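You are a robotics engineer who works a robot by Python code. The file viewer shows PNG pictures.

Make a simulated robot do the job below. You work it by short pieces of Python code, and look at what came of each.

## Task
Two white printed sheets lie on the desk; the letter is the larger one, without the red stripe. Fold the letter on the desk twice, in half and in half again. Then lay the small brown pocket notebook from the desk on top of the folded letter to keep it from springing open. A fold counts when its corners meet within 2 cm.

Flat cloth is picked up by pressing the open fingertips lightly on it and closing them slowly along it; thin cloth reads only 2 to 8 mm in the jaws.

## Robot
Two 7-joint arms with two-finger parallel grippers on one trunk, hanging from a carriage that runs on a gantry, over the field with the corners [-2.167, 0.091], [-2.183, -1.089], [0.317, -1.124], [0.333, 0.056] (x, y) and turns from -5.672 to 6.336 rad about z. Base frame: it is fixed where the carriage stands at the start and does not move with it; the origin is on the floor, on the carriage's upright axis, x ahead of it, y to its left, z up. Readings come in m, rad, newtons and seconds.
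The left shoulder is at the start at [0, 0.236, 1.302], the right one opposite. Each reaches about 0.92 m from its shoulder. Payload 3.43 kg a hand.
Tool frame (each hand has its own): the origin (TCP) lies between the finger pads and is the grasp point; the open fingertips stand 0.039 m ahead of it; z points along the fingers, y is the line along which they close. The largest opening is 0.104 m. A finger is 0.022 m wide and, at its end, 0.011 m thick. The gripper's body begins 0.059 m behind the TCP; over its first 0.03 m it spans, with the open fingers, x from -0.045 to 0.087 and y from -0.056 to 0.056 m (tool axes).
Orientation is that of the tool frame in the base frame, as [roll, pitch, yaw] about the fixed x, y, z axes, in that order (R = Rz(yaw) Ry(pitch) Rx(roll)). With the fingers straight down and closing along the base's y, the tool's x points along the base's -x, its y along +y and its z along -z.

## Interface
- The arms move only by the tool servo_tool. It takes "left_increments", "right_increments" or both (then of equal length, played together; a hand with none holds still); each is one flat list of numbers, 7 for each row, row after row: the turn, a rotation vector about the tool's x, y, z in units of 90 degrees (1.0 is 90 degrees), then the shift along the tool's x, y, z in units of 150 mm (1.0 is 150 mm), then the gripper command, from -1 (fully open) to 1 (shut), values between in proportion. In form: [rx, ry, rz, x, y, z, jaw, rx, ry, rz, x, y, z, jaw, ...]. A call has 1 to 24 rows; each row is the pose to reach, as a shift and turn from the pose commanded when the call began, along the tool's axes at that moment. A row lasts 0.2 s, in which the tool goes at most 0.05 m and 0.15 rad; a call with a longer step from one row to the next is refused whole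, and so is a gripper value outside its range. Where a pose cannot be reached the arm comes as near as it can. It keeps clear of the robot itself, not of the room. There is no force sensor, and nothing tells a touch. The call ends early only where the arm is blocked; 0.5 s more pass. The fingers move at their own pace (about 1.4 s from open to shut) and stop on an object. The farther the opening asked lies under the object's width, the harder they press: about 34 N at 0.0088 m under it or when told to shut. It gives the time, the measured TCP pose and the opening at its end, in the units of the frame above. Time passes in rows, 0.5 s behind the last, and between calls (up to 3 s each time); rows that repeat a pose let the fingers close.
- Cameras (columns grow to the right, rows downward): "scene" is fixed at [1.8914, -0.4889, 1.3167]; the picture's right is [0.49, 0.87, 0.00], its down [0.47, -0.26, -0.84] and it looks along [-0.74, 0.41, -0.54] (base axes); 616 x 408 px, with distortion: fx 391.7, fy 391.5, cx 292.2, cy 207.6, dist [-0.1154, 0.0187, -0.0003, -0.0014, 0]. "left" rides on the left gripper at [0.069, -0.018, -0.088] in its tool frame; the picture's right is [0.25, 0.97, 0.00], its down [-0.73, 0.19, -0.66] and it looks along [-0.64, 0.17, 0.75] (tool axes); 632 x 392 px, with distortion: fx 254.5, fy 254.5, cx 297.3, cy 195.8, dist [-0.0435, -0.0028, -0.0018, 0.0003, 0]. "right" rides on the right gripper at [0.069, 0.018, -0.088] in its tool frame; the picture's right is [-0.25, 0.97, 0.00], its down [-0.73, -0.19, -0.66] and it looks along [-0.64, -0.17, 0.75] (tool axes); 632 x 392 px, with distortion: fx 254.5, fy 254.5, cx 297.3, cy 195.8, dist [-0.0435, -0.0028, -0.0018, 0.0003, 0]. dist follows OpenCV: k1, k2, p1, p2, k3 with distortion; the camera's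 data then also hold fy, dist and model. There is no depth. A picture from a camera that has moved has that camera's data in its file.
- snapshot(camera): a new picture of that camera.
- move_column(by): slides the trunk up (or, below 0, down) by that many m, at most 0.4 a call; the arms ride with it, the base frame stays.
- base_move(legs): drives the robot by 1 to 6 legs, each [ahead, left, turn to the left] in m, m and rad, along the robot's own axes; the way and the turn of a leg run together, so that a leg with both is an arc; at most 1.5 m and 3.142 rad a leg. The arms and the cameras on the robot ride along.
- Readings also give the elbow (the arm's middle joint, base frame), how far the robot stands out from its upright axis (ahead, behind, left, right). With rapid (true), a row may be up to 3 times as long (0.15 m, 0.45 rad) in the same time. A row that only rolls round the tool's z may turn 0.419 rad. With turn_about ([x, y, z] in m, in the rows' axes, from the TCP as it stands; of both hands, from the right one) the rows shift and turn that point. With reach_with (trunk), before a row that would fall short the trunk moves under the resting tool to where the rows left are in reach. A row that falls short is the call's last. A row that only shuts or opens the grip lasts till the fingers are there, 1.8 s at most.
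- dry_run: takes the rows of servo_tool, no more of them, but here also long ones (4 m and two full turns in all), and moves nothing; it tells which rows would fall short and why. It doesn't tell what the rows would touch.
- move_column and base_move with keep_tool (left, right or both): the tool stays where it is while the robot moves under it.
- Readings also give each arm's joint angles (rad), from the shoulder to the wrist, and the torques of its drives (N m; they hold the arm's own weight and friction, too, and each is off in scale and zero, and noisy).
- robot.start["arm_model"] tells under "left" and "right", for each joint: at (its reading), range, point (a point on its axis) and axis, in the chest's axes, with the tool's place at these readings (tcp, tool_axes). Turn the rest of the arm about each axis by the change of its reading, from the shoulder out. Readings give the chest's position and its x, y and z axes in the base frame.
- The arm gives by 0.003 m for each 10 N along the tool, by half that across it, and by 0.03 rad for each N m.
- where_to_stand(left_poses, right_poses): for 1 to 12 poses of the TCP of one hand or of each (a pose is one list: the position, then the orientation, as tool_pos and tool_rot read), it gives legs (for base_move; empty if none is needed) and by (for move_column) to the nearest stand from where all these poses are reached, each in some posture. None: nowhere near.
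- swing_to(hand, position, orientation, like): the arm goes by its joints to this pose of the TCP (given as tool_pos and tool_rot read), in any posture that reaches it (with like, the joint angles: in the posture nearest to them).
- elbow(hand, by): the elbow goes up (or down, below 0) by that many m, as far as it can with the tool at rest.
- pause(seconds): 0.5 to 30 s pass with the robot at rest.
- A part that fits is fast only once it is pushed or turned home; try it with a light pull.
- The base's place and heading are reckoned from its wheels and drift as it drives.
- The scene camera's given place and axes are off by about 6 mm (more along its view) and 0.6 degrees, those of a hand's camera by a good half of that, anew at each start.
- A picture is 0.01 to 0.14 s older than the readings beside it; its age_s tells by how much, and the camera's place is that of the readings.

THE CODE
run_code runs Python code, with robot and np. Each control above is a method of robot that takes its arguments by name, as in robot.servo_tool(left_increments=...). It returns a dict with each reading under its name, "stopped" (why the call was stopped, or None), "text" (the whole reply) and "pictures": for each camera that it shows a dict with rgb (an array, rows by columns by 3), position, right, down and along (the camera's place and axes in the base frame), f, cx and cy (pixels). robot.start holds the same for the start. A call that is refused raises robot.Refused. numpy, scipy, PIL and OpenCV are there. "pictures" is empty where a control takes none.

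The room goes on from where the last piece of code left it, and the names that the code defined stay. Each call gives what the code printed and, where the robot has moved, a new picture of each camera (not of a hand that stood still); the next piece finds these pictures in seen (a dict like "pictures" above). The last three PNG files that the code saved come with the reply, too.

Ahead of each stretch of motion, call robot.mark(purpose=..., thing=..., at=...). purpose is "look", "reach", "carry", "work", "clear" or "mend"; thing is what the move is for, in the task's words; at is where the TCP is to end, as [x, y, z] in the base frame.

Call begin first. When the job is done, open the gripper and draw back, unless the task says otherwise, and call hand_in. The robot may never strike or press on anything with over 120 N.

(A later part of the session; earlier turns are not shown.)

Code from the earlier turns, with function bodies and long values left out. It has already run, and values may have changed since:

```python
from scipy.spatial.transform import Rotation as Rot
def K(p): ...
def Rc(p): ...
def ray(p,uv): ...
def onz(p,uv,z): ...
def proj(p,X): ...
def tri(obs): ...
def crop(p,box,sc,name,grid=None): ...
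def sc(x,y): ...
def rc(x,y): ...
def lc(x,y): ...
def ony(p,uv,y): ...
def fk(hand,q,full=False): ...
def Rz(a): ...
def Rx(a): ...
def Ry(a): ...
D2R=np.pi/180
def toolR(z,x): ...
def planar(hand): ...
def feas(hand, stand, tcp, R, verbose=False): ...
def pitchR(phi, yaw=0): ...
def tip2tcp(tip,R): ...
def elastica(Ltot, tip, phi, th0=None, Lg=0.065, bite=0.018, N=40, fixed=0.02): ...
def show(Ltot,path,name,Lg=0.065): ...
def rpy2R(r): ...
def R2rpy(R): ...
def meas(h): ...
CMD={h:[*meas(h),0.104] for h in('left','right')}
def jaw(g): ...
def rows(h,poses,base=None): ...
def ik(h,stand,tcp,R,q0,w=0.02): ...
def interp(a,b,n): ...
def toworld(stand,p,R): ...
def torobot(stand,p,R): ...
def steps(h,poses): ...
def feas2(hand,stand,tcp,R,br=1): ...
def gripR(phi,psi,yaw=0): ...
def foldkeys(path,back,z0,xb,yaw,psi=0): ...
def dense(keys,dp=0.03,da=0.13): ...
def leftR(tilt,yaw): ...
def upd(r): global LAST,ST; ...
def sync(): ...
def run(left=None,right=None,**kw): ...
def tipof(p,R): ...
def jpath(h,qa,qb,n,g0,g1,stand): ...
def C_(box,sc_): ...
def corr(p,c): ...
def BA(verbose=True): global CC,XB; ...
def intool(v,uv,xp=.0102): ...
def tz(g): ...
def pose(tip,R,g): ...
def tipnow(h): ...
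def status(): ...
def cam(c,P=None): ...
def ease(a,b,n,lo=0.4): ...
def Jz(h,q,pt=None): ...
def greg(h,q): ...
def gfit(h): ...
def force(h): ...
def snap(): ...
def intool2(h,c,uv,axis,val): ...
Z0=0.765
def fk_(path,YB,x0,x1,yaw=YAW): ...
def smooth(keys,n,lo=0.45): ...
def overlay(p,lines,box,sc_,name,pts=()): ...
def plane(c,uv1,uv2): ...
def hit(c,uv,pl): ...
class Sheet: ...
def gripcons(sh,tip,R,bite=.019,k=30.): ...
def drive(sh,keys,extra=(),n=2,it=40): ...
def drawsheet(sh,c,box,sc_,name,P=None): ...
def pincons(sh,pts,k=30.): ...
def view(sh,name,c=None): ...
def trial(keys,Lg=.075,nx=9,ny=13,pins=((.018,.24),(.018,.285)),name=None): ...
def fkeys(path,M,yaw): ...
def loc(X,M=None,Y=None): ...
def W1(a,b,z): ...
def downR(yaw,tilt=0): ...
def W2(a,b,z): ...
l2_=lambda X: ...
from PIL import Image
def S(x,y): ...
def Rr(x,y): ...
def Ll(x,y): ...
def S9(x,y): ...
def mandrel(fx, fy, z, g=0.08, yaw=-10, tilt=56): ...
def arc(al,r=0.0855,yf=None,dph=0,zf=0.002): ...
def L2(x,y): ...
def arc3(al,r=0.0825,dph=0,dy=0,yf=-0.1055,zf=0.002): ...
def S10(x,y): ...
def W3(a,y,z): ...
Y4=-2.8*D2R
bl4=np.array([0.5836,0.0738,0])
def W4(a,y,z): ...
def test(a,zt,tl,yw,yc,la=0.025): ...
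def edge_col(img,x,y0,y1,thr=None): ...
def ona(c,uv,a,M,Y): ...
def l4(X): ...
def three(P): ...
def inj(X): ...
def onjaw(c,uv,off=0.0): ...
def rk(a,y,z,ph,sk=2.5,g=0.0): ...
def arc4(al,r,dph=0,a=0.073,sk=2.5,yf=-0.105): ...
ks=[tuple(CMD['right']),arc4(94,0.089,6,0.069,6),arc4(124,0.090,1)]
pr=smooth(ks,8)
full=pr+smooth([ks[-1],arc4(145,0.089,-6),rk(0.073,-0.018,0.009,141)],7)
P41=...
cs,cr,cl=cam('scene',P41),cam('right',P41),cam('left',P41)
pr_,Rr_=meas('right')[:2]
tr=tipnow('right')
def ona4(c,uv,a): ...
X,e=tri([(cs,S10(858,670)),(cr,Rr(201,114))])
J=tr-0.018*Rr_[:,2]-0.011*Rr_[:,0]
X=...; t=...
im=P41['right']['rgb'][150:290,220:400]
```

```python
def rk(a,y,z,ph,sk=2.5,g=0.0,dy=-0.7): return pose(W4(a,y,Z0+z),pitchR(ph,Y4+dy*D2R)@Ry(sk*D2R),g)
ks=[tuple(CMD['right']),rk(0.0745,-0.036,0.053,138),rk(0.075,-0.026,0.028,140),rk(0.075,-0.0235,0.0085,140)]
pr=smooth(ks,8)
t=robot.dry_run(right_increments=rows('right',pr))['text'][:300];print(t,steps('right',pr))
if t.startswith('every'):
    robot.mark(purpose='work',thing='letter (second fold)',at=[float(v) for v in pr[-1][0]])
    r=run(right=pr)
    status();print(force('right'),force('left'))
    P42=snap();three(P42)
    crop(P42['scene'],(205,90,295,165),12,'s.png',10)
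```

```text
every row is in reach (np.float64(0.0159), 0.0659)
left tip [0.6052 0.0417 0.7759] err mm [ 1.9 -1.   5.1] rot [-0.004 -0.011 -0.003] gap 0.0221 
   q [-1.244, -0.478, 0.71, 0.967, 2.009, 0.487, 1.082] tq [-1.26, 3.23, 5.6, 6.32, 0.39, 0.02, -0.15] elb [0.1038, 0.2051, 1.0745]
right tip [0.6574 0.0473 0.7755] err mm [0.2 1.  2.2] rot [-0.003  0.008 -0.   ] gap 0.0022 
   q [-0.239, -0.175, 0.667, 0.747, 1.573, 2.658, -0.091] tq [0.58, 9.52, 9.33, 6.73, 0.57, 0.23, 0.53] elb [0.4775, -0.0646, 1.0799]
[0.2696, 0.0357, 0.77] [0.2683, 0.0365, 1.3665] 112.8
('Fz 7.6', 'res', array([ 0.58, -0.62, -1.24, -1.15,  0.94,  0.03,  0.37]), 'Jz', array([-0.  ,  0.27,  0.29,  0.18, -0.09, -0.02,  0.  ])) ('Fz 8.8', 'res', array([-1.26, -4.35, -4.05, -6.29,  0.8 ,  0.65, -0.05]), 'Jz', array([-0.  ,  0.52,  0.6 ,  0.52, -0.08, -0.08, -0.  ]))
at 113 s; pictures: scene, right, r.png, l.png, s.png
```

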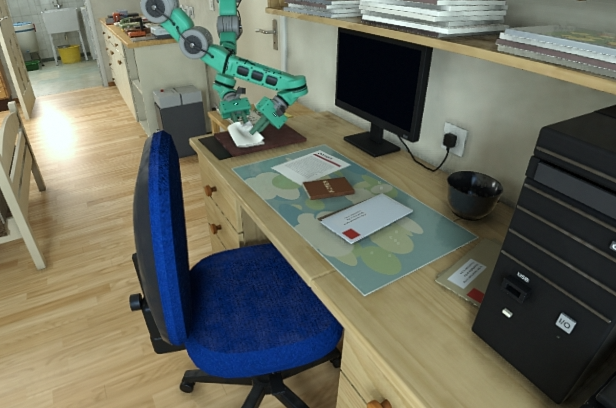

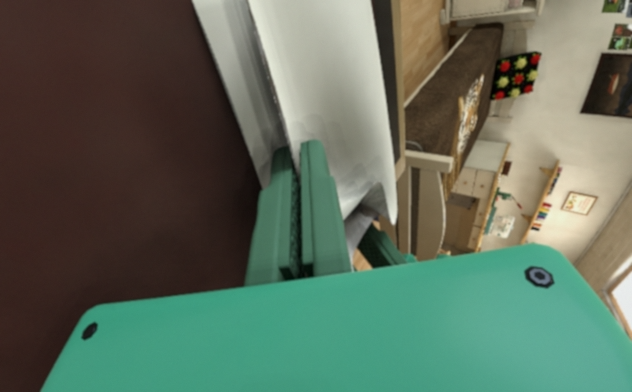

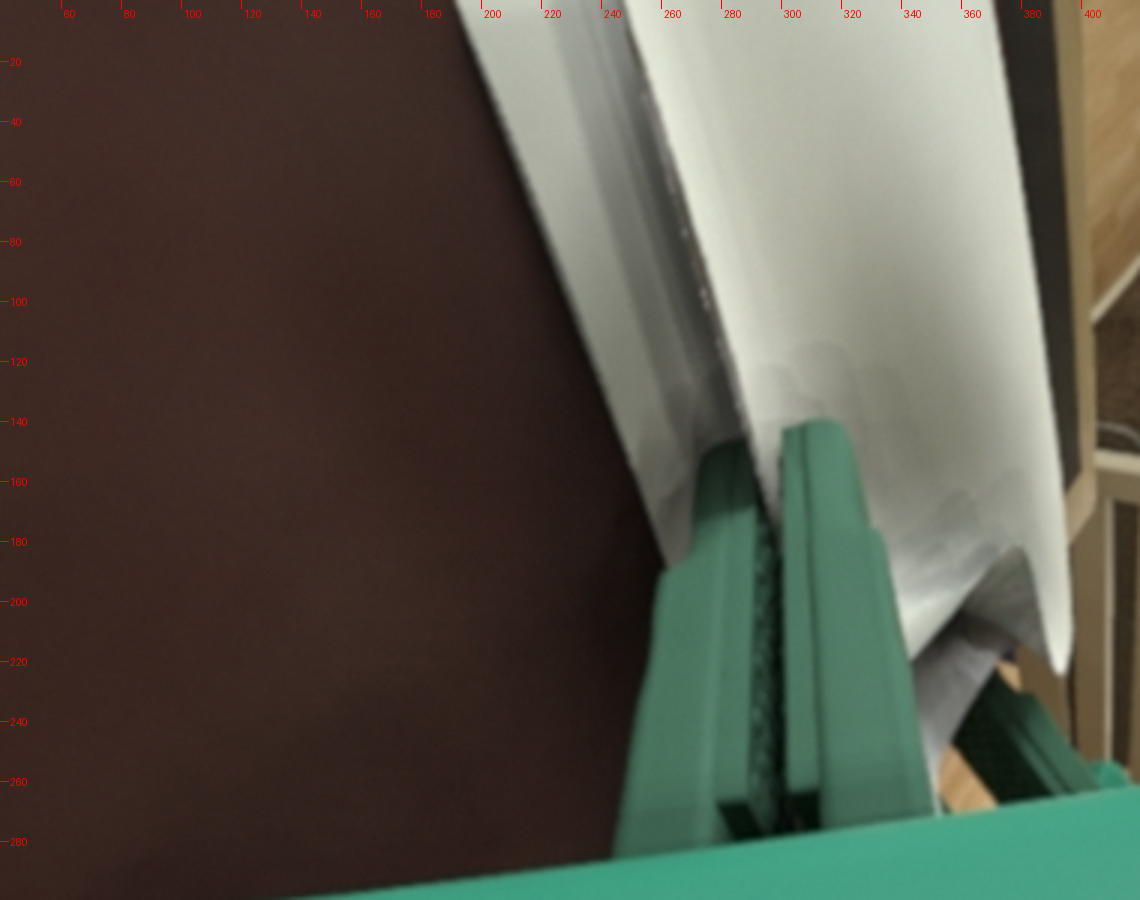

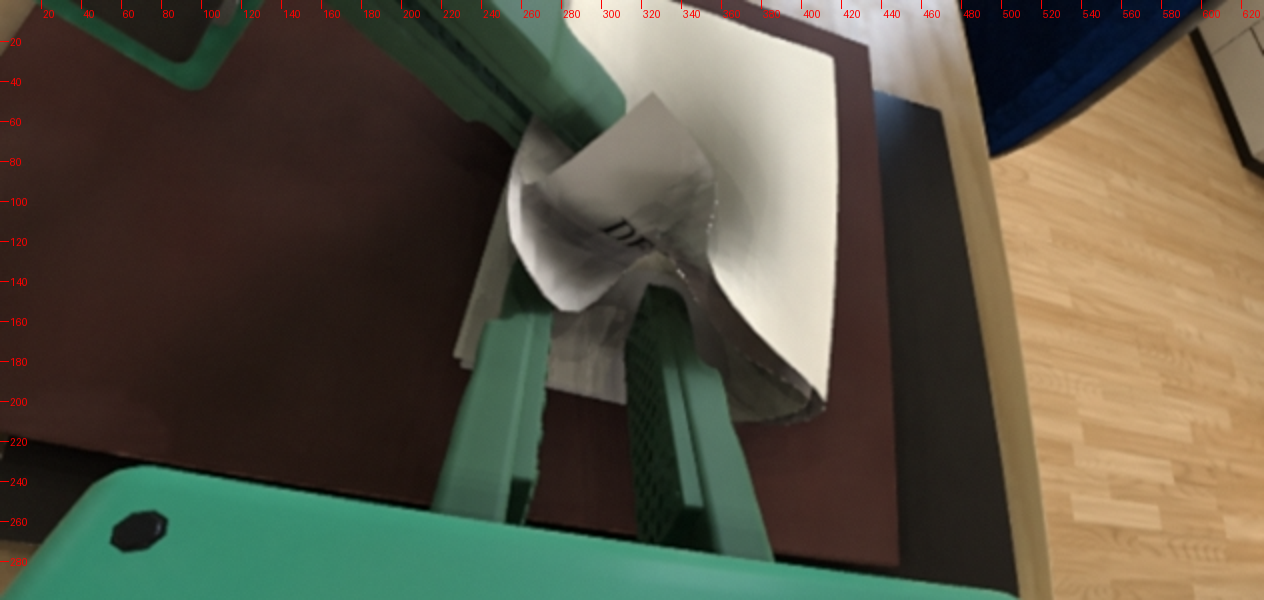

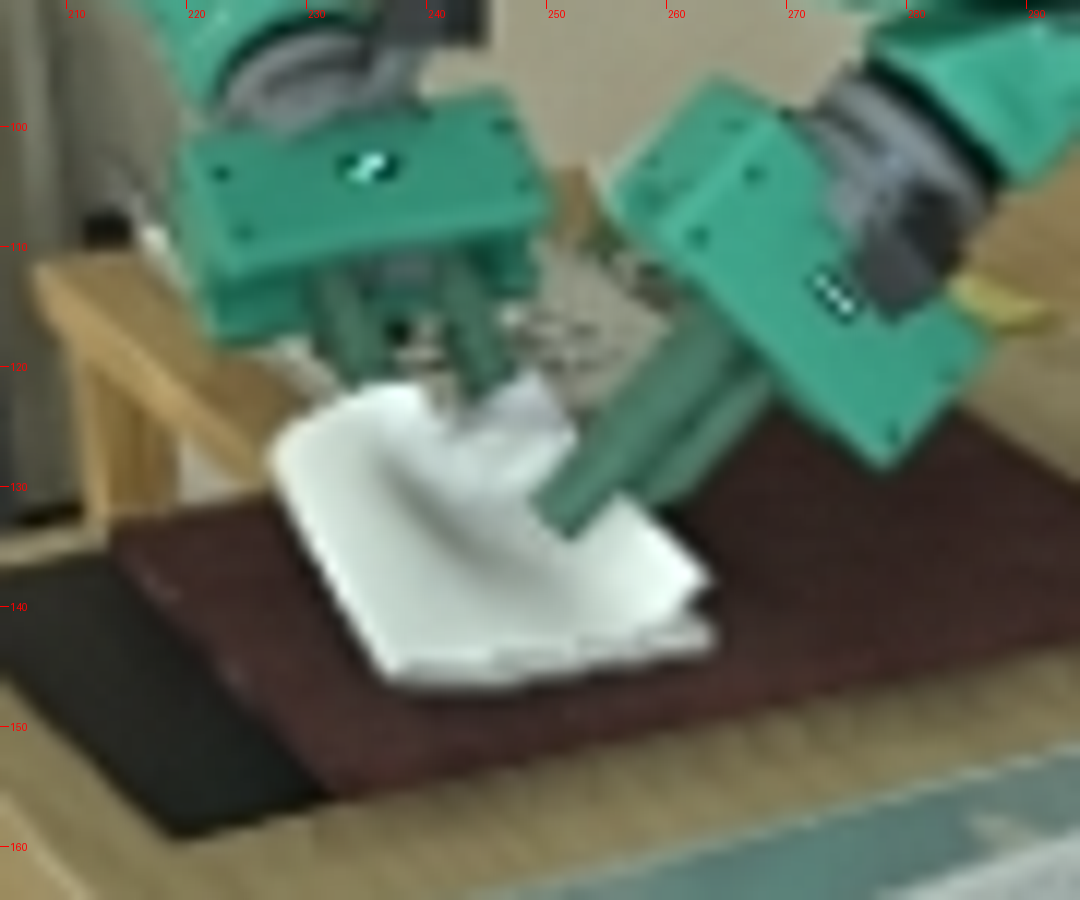

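```python
l0=tuple(CMD['left'])
kl=[l0,pose(W4(0.0205,-0.030,0.7795),leftR(57,Y4),0.022),pose(W4(0.0,-0.031,0.7815),leftR(58,Y4),0.022),pose(W4(-0.020,-0.036,0.785),leftR(59,Y4),0.022),pose(W4(-0.034,-0.050,0.797),leftR(60,Y4),0.035)]
pl=[kl[1]]+smooth(kl[1:],6)
t=robot.dry_run(left_increments=rows('left',pl))['text'][:300];print(t,steps('left',pl))
if t.startswith('every'):
    robot.mark(purpose='work',thing='letter (take the left fingers out of the second fold)',at=[float(v) for v in pl[-1][0]])
    r=run(left=pl)
    status();print(force('right'))
    P43=snap()
    def three(P):
        crop(P['scene'],(205,90,295,165),12,'s.png',10)
        crop(P['right'],(140,0,520,300),3,'r.png',20)
        crop(P['left'],(130,0,510,260),3,'l.png',20)
    three(P43)
```

```text
every row is in reach (np.float64(0.0151), 0.0122)
left tip [0.5465 0.0237 0.7966] err mm [-0.8 -1.8 -0.3] rot [-0.003 -0.001  0.002] gap 0.0354 
   q [-1.4, -0.656, 0.707, 1.176, 1.854, 0.639, 1.215] tq [0.24, 5.74, 8.91, 12.42, -0.42, -0.67, -0.2] elb [0.0601, 0.2351, 1.0826]
right tip [0.6574 0.0482 0.7762] err mm [0.1 1.8 2.9] rot [ 0.001  0.001 -0.002] gap 0.0021 
   q [-0.241, -0.178, 0.667, 0.757, 1.574, 2.655, -0.08] tq [0.89, 8.43, 8.55, 6.26, 0.44, 0.5, 0.24] elb [0.4755, -0.063, 1.0821]
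[0.2696, 0.0358, 0.77] [0.2683, 0.0366, 1.3662] 114.7
('Fz 8.3', 'res', array([ 0.89, -1.69, -2.04, -1.65,  0.81,  0.31,  0.08]), 'Jz', array([-0.  ,  0.27,  0.3 ,  0.19, -0.09, -0.02,  0.  ]))
at 115 s; pictures: scene, left, s.png, r.png, l.png
```

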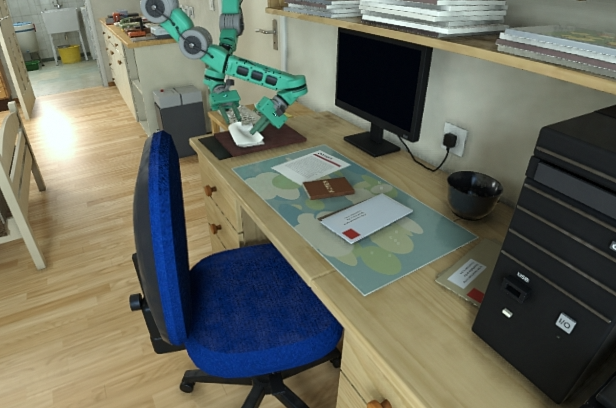

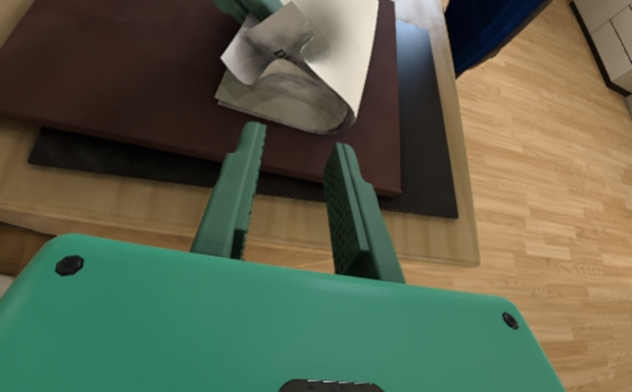

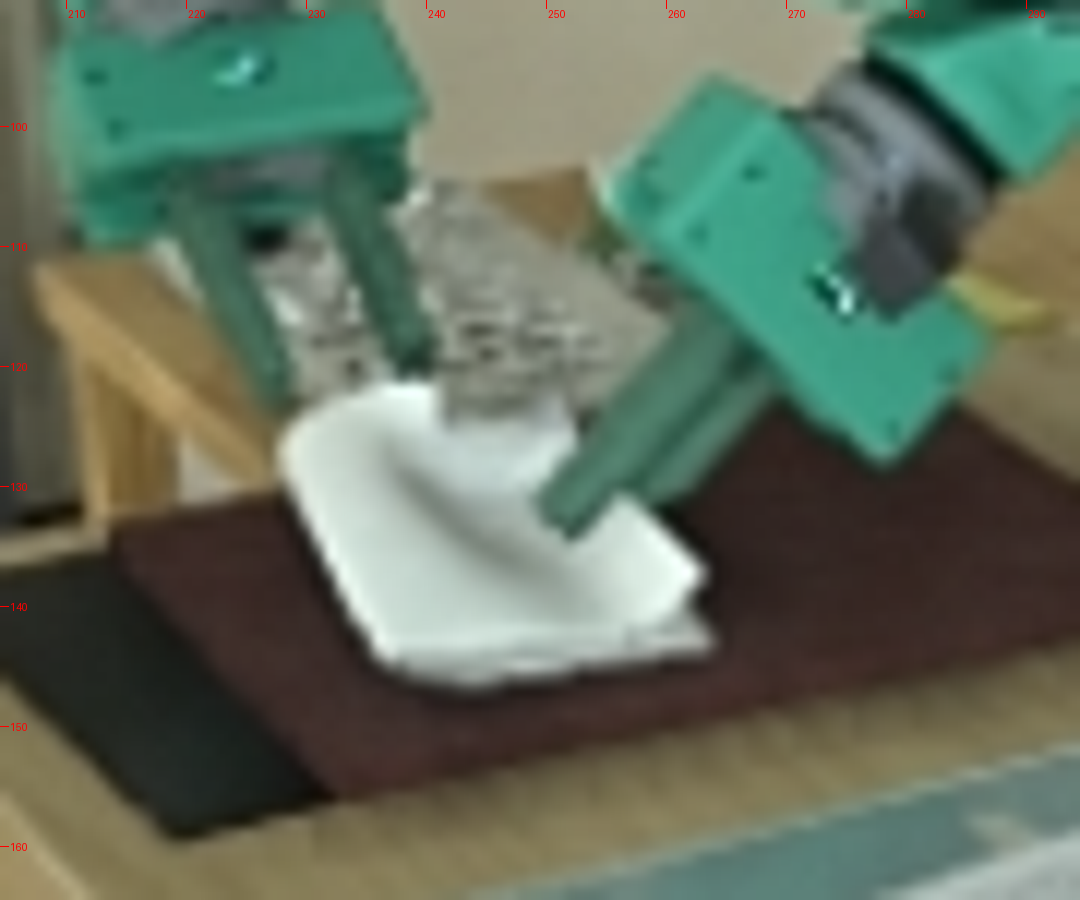

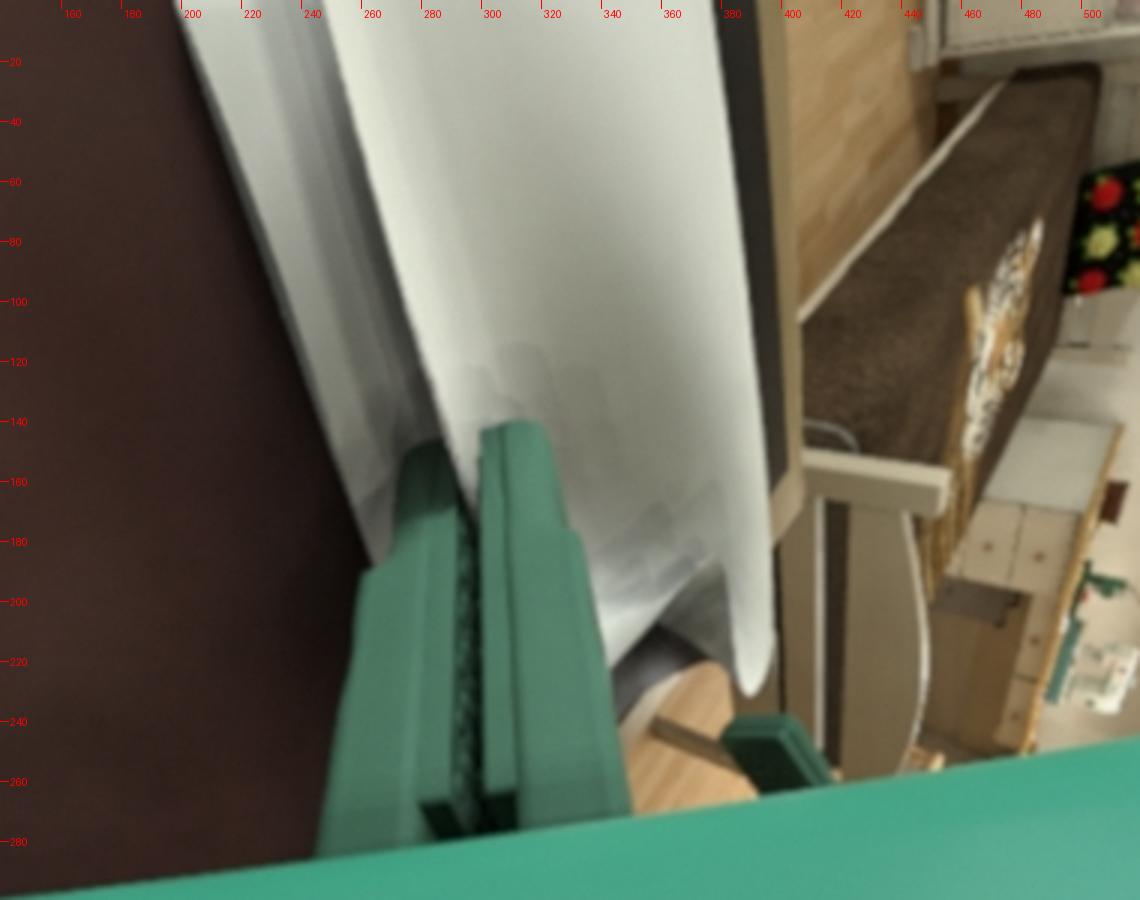

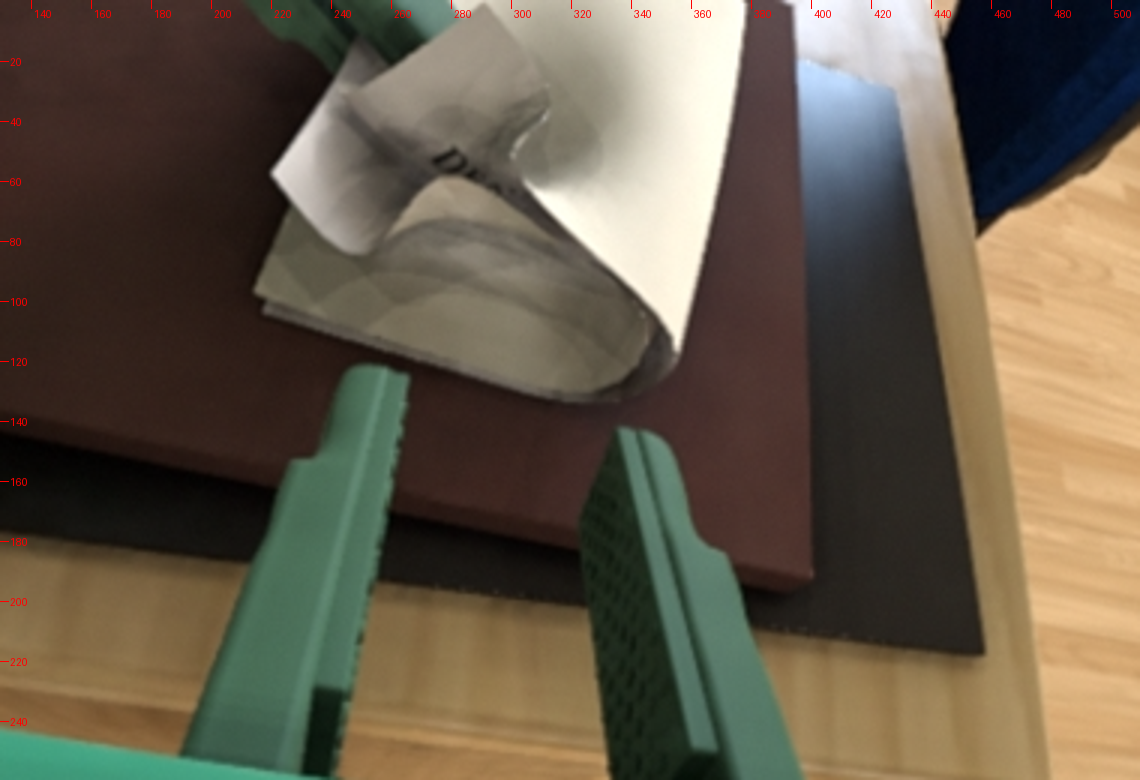

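```python
cs,cr,cl=cam('scene',P43),cam('right',P43),cam('left',P43);cl0=cam('left',P42);cr0=cam('right',P42)
def S12(x,y): return (205+x/12-.5,90+y/12-.5)
def R3(x,y): return (140+x/3-.5,y/3-.5)
def L3(x,y): return (130+x/3-.5,y/3-.5)
for n,o in dict(outer=[(cl,L3(487,3)),(cl0,L2(653,92))],outer2=[(cl,L3(487,3)),(cr,R3(720,562))],inner=[(cl,L3(271,176)),(cs,S12(560,400))],nose=[(cl,L3(680,355)),(cs,S12(280,460))],top=[(cl,L3(535,190)),(cr,R3(750,697)),(cs,S12(425,385))],
   crnose=[(cs,S12(380,660)),(cl0,L2(834,58))]).items():
    X,e=tri(o);print(n,l4(X),e)
print('bl',l4(onz(cl,L3(262,313),0.765)),l4(onz(cl,L3(253,293),0.768)),'br',ona4(cs,S12(716,648),0.149),'flap crease end',ona4(cs,S12(708,573),0.149),'nose',ona4(cs,S12(372,650),0.149))
def enh(p,box,sc,name,gam=0.8):
    im=p['rgb'][box[1]:box[3],box[0]:box[2]].astype(float);lo,hi=np.percentile(im,1),np.percentile(im,99.8);im=np.clip((im-lo)/(hi-lo),0,1)**gam*255
    Image.fromarray(im.astype(np.uint8)).resize(((box[2]-box[0])*sc,(box[3]-box[1])*sc),Image.BICUBIC).save(name)
enh(P43['left'],(205,0,375,145),7,'l.png',1.0);enh(P43['right'],(320,140,420,270),8,'r.png',1.5);enh(P43['scene'],(222,114,270,152),22,'s.png',3)
```

```text
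outer [ 60.9 -33.6  42.3] [0.0015, 0.0015]
outer2 [ 58.2 -34.3  44.8] [0.0024, 0.0024]
inner [13.   0.3 28.4] [0.0003, 0.0003]
nose [  2.7 -88.   21.2] [0.0006, 0.0006]
top [ 14.2 -46.5  42.7] [0.0019, 0.0016, 0.0025]
crnose [ 141.  -106.9   11.6] [0.0001, 0.0001]
bl [2.6 1.5 0. ] [4.9 3.8 3. ] br [149.   -7.4  -1.9] flap crease end [149.   -8.9  21.8] nose [ 149.  -111.8   18.7]
at 115 s; pictures: l.png, r.png, s.png
```

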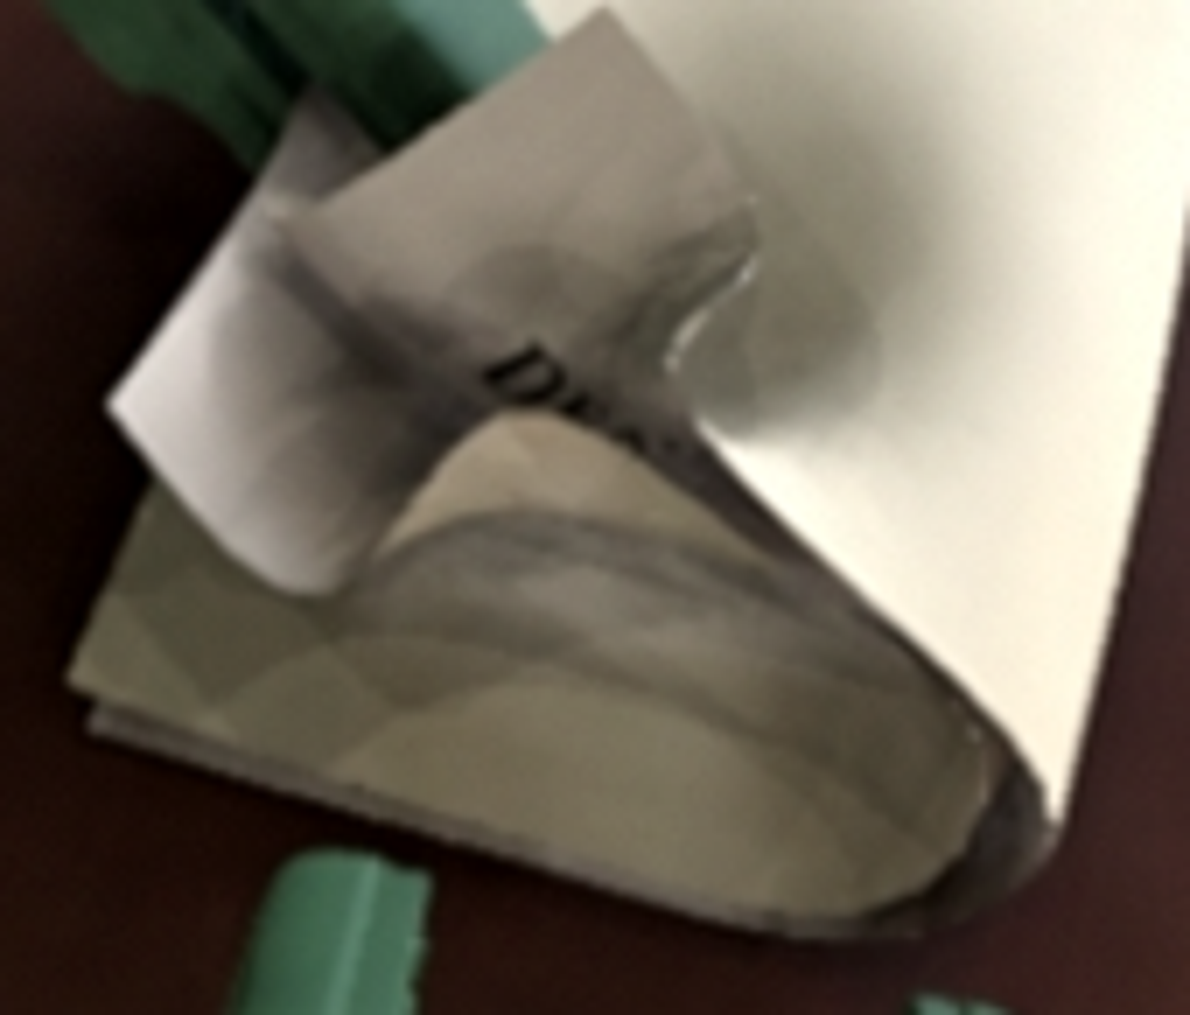

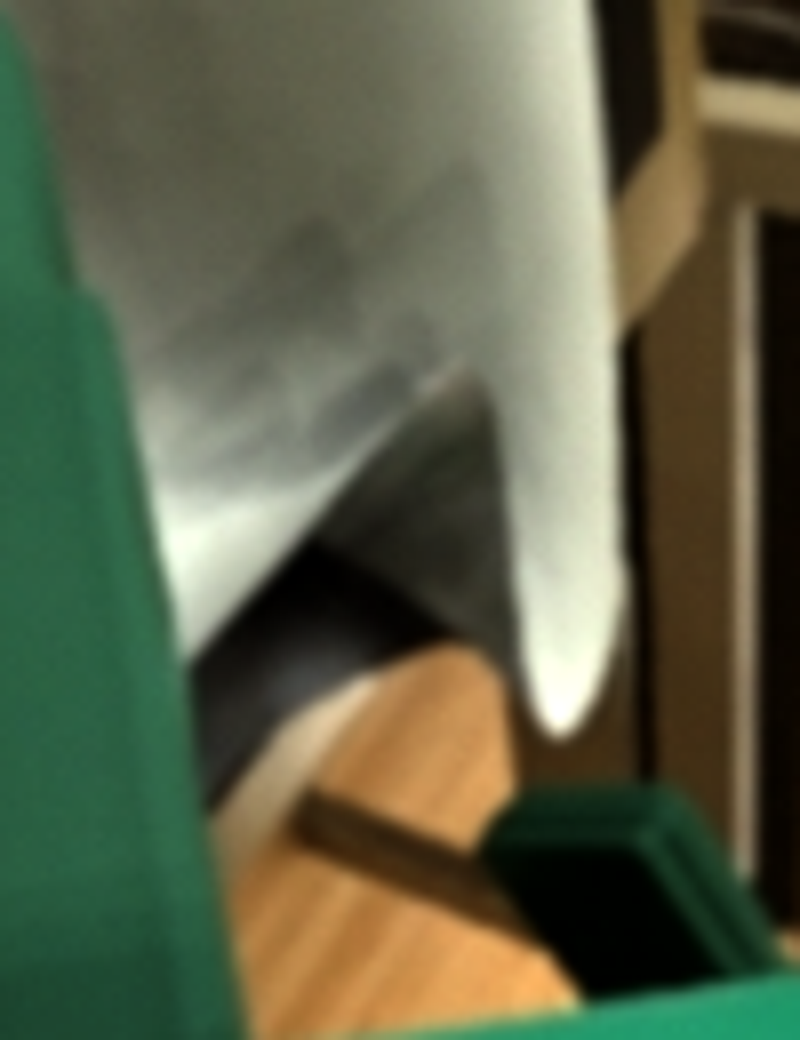

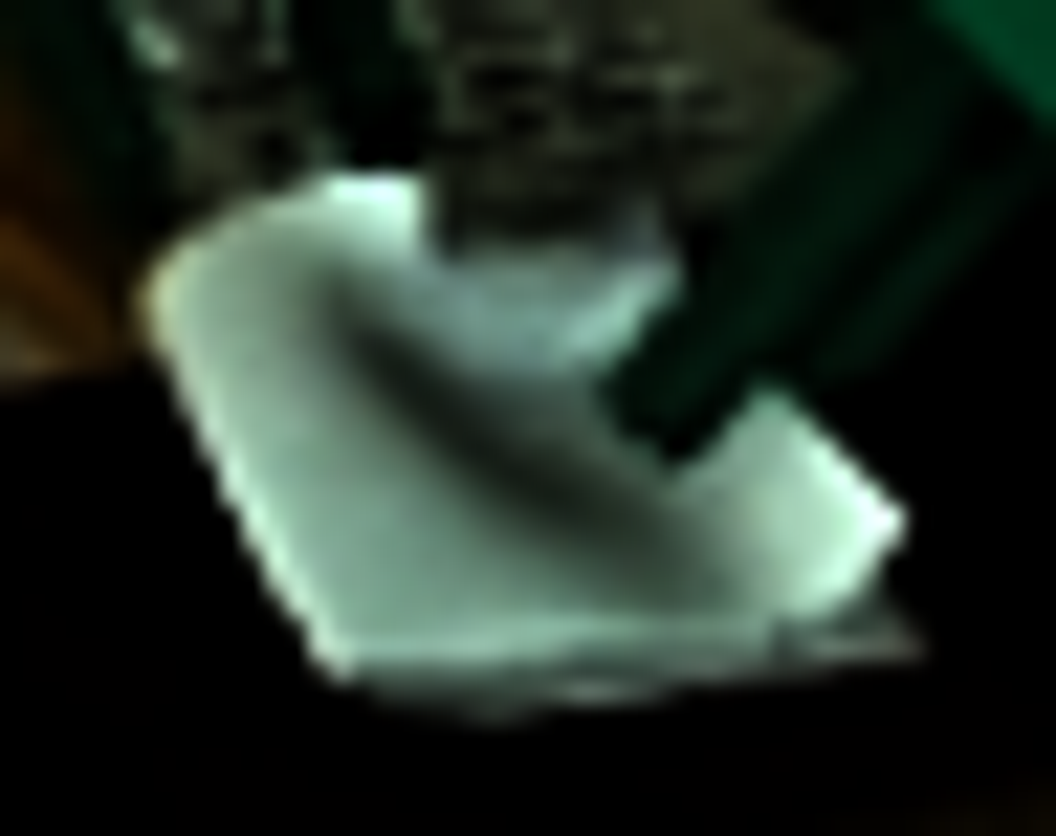

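```python
l0=tuple(CMD['left']);RLp=leftR(62,Y4+4*D2R)
kl=[l0,pose(W4(-0.018,-0.075,0.811),RLp,0.012),pose(W4(0.012,-0.086,0.815),RLp,0.002),pose(W4(0.042,-0.080,0.812),RLp,0.002),pose(W4(0.046,-0.082,0.800),RLp,0.002),pose(W4(0.046,-0.085,0.788),RLp,0.002)]
pl=smooth(kl,9)
t=robot.dry_run(left_increments=rows('left',pl+[pose(W4(0.046,-0.089,0.771),RLp,0.002)]))['text'][:300];print(t,steps('left',pl))
if t.startswith('every'):
    robot.mark(purpose='work',thing='letter (press the second fold)',at=[float(v) for v in pl[-1][0]])
    r=run(left=pl)
    status();print(force('right'),force('left'))
    P44=snap();three(P44)
```

```text
every row is in reach (np.float64(0.0188), 0.0307)
left tip [ 0.623  -0.0145  0.7888] err mm [-2.2 -1.1  0.6] rot [-0.003 -0.005  0.   ] gap 0.0004 
   q [-1.393, -0.243, 0.557, 0.892, 1.723, 0.688, 1.339] tq [1.3, 8.52, 8.55, 10.41, -0.27, 0.07, -0.12] elb [0.1415, 0.181, 1.0662]
right tip [0.6574 0.0483 0.7763] err mm [0.1 2.  3. ] rot [-0.001 -0.002 -0.005] gap 0.0021 
   q [-0.241, -0.176, 0.665, 0.757, 1.574, 2.655, -0.079] tq [1.04, 8.15, 8.17, 5.62, 0.56, 0.5, 0.23] elb [0.4755, -0.063, 1.0821]
[0.2696, 0.0358, 0.77] [0.2682, 0.0364, 1.3662] 117.0
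('Fz 9.7', 'res', array([ 1.04, -1.99, -2.42, -2.29,  0.93,  0.31,  0.07]), 'Jz', array([-0.  ,  0.27,  0.3 ,  0.19, -0.09, -0.02,  0.  ])) ('Fz 3.4', 'res', array([ 1.3 , -1.54, -1.51, -2.15,  0.35,  0.49, -0.02]), 'Jz', array([-0.  ,  0.56,  0.6 ,  0.51, -0.12, -0.04, -0.  ]))
at 117 s; pictures: scene, left, s.png, r.png, l.png
```

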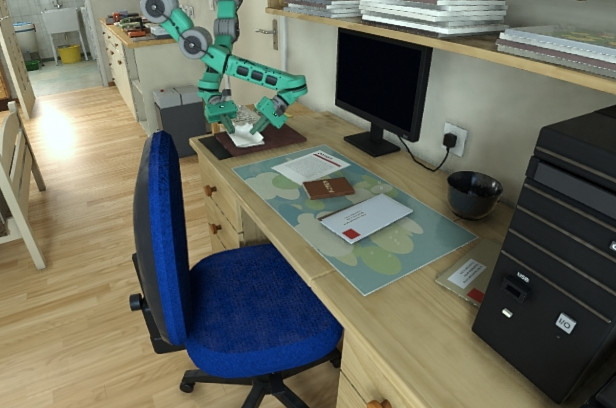

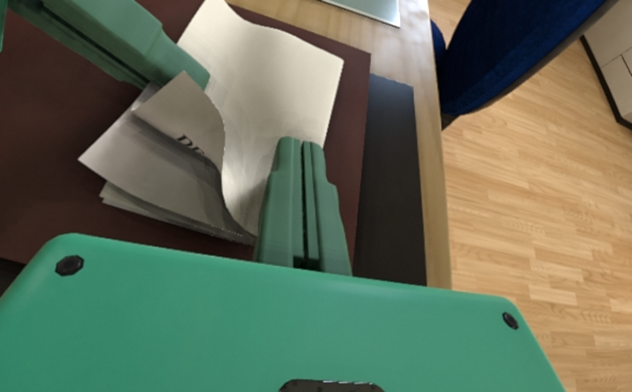

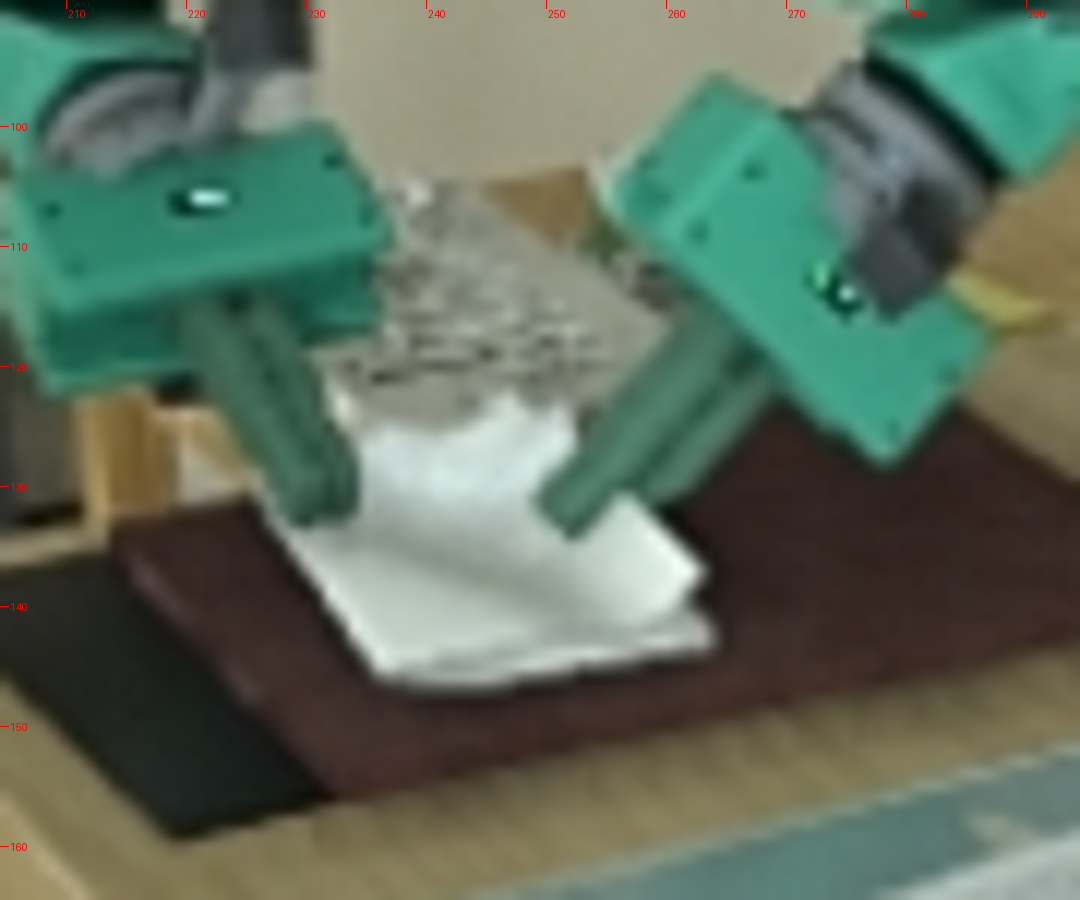

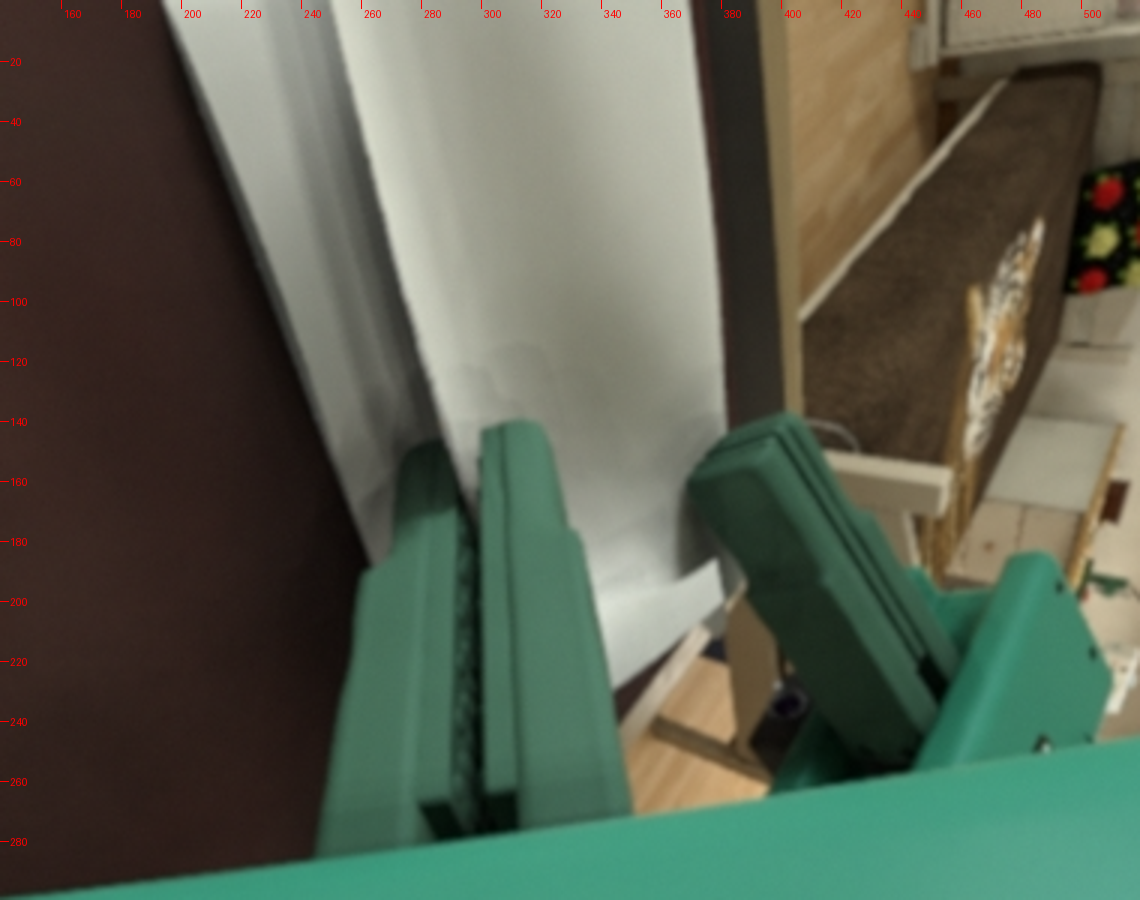

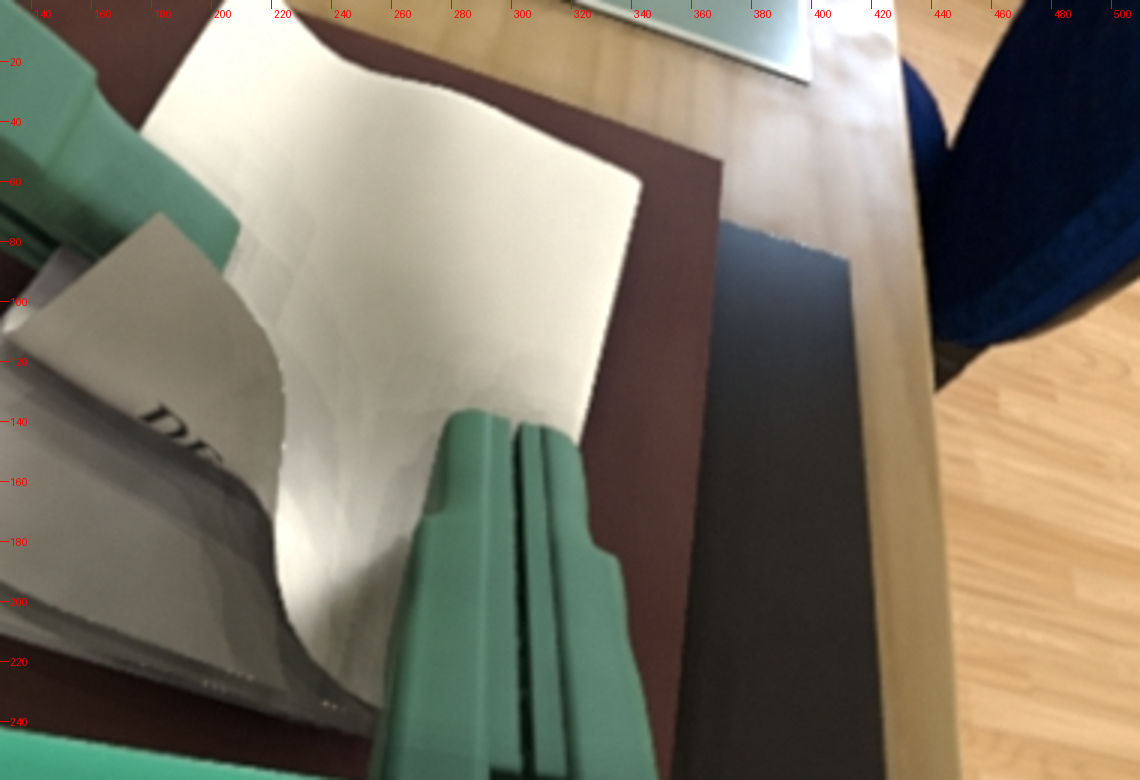

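```python
cl=cam('left',P44)
print(l4(onz(cl,L3(642,182),0.772)),l4(onz(cl,L3(582,440),0.772)),l4(tipnow('left')))
l0=tuple(CMD['left'])
pl=ease(l0,pose(W4(0.046,-0.0895,0.7705),RLp,0.002),4)
robot.mark(purpose='work',thing='letter (press the second fold)',at=[float(v) for v in pl[-1][0]])
r=run(left=pl)
status();print(force('right'),force('left'))
P45=snap();three(P45);crop(P45['left'],(40,0,420,260),3,'l.png',20)
```

```text
[ 145.1 -108.9    7. ] [  66.8 -104.9    7. ] [ 43.7 -86.2  23.8]
left tip [ 0.6265 -0.0181  0.7768] err mm [ 1.4 -0.4  6. ] rot [ 0.    -0.012  0.008] gap 0.0004 
   q [-1.403, -0.185, 0.499, 0.855, 1.658, 0.693, 1.415] tq [-2.34, 6.14, 6.01, 5.83, 0.56, -1.34, -0.02] elb [0.1474, 0.1697, 1.0644]
right tip [0.6577 0.0468 0.7768] err mm [0.3 0.5 3.5] rot [-0.002 -0.001  0.003] gap 0.0021 
   q [-0.241, -0.18, 0.665, 0.757, 1.573, 2.653, -0.08] tq [-0.01, 9.79, 9.55, 6.49, 1.13, 0.82, 0.32] elb [0.4755, -0.0667, 1.0826]
[0.2696, 0.0358, 0.77] [0.2683, 0.0368, 1.3665] 118.2
('Fz 11.8', 'res', array([-0.01, -0.27, -1.  , -1.4 ,  1.51,  0.63,  0.16]), 'Jz', array([-0.  ,  0.27,  0.29,  0.19, -0.09, -0.02,  0.  ])) ('Fz 8.3', 'res', array([-2.34, -4.3 , -3.89, -6.57,  1.19, -0.99,  0.08]), 'Jz', array([-0.  ,  0.56,  0.59,  0.5 , -0.12, -0.03, -0.  ]))
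at 118 s; pictures: scene, left, s.png, r.png, l.png
```

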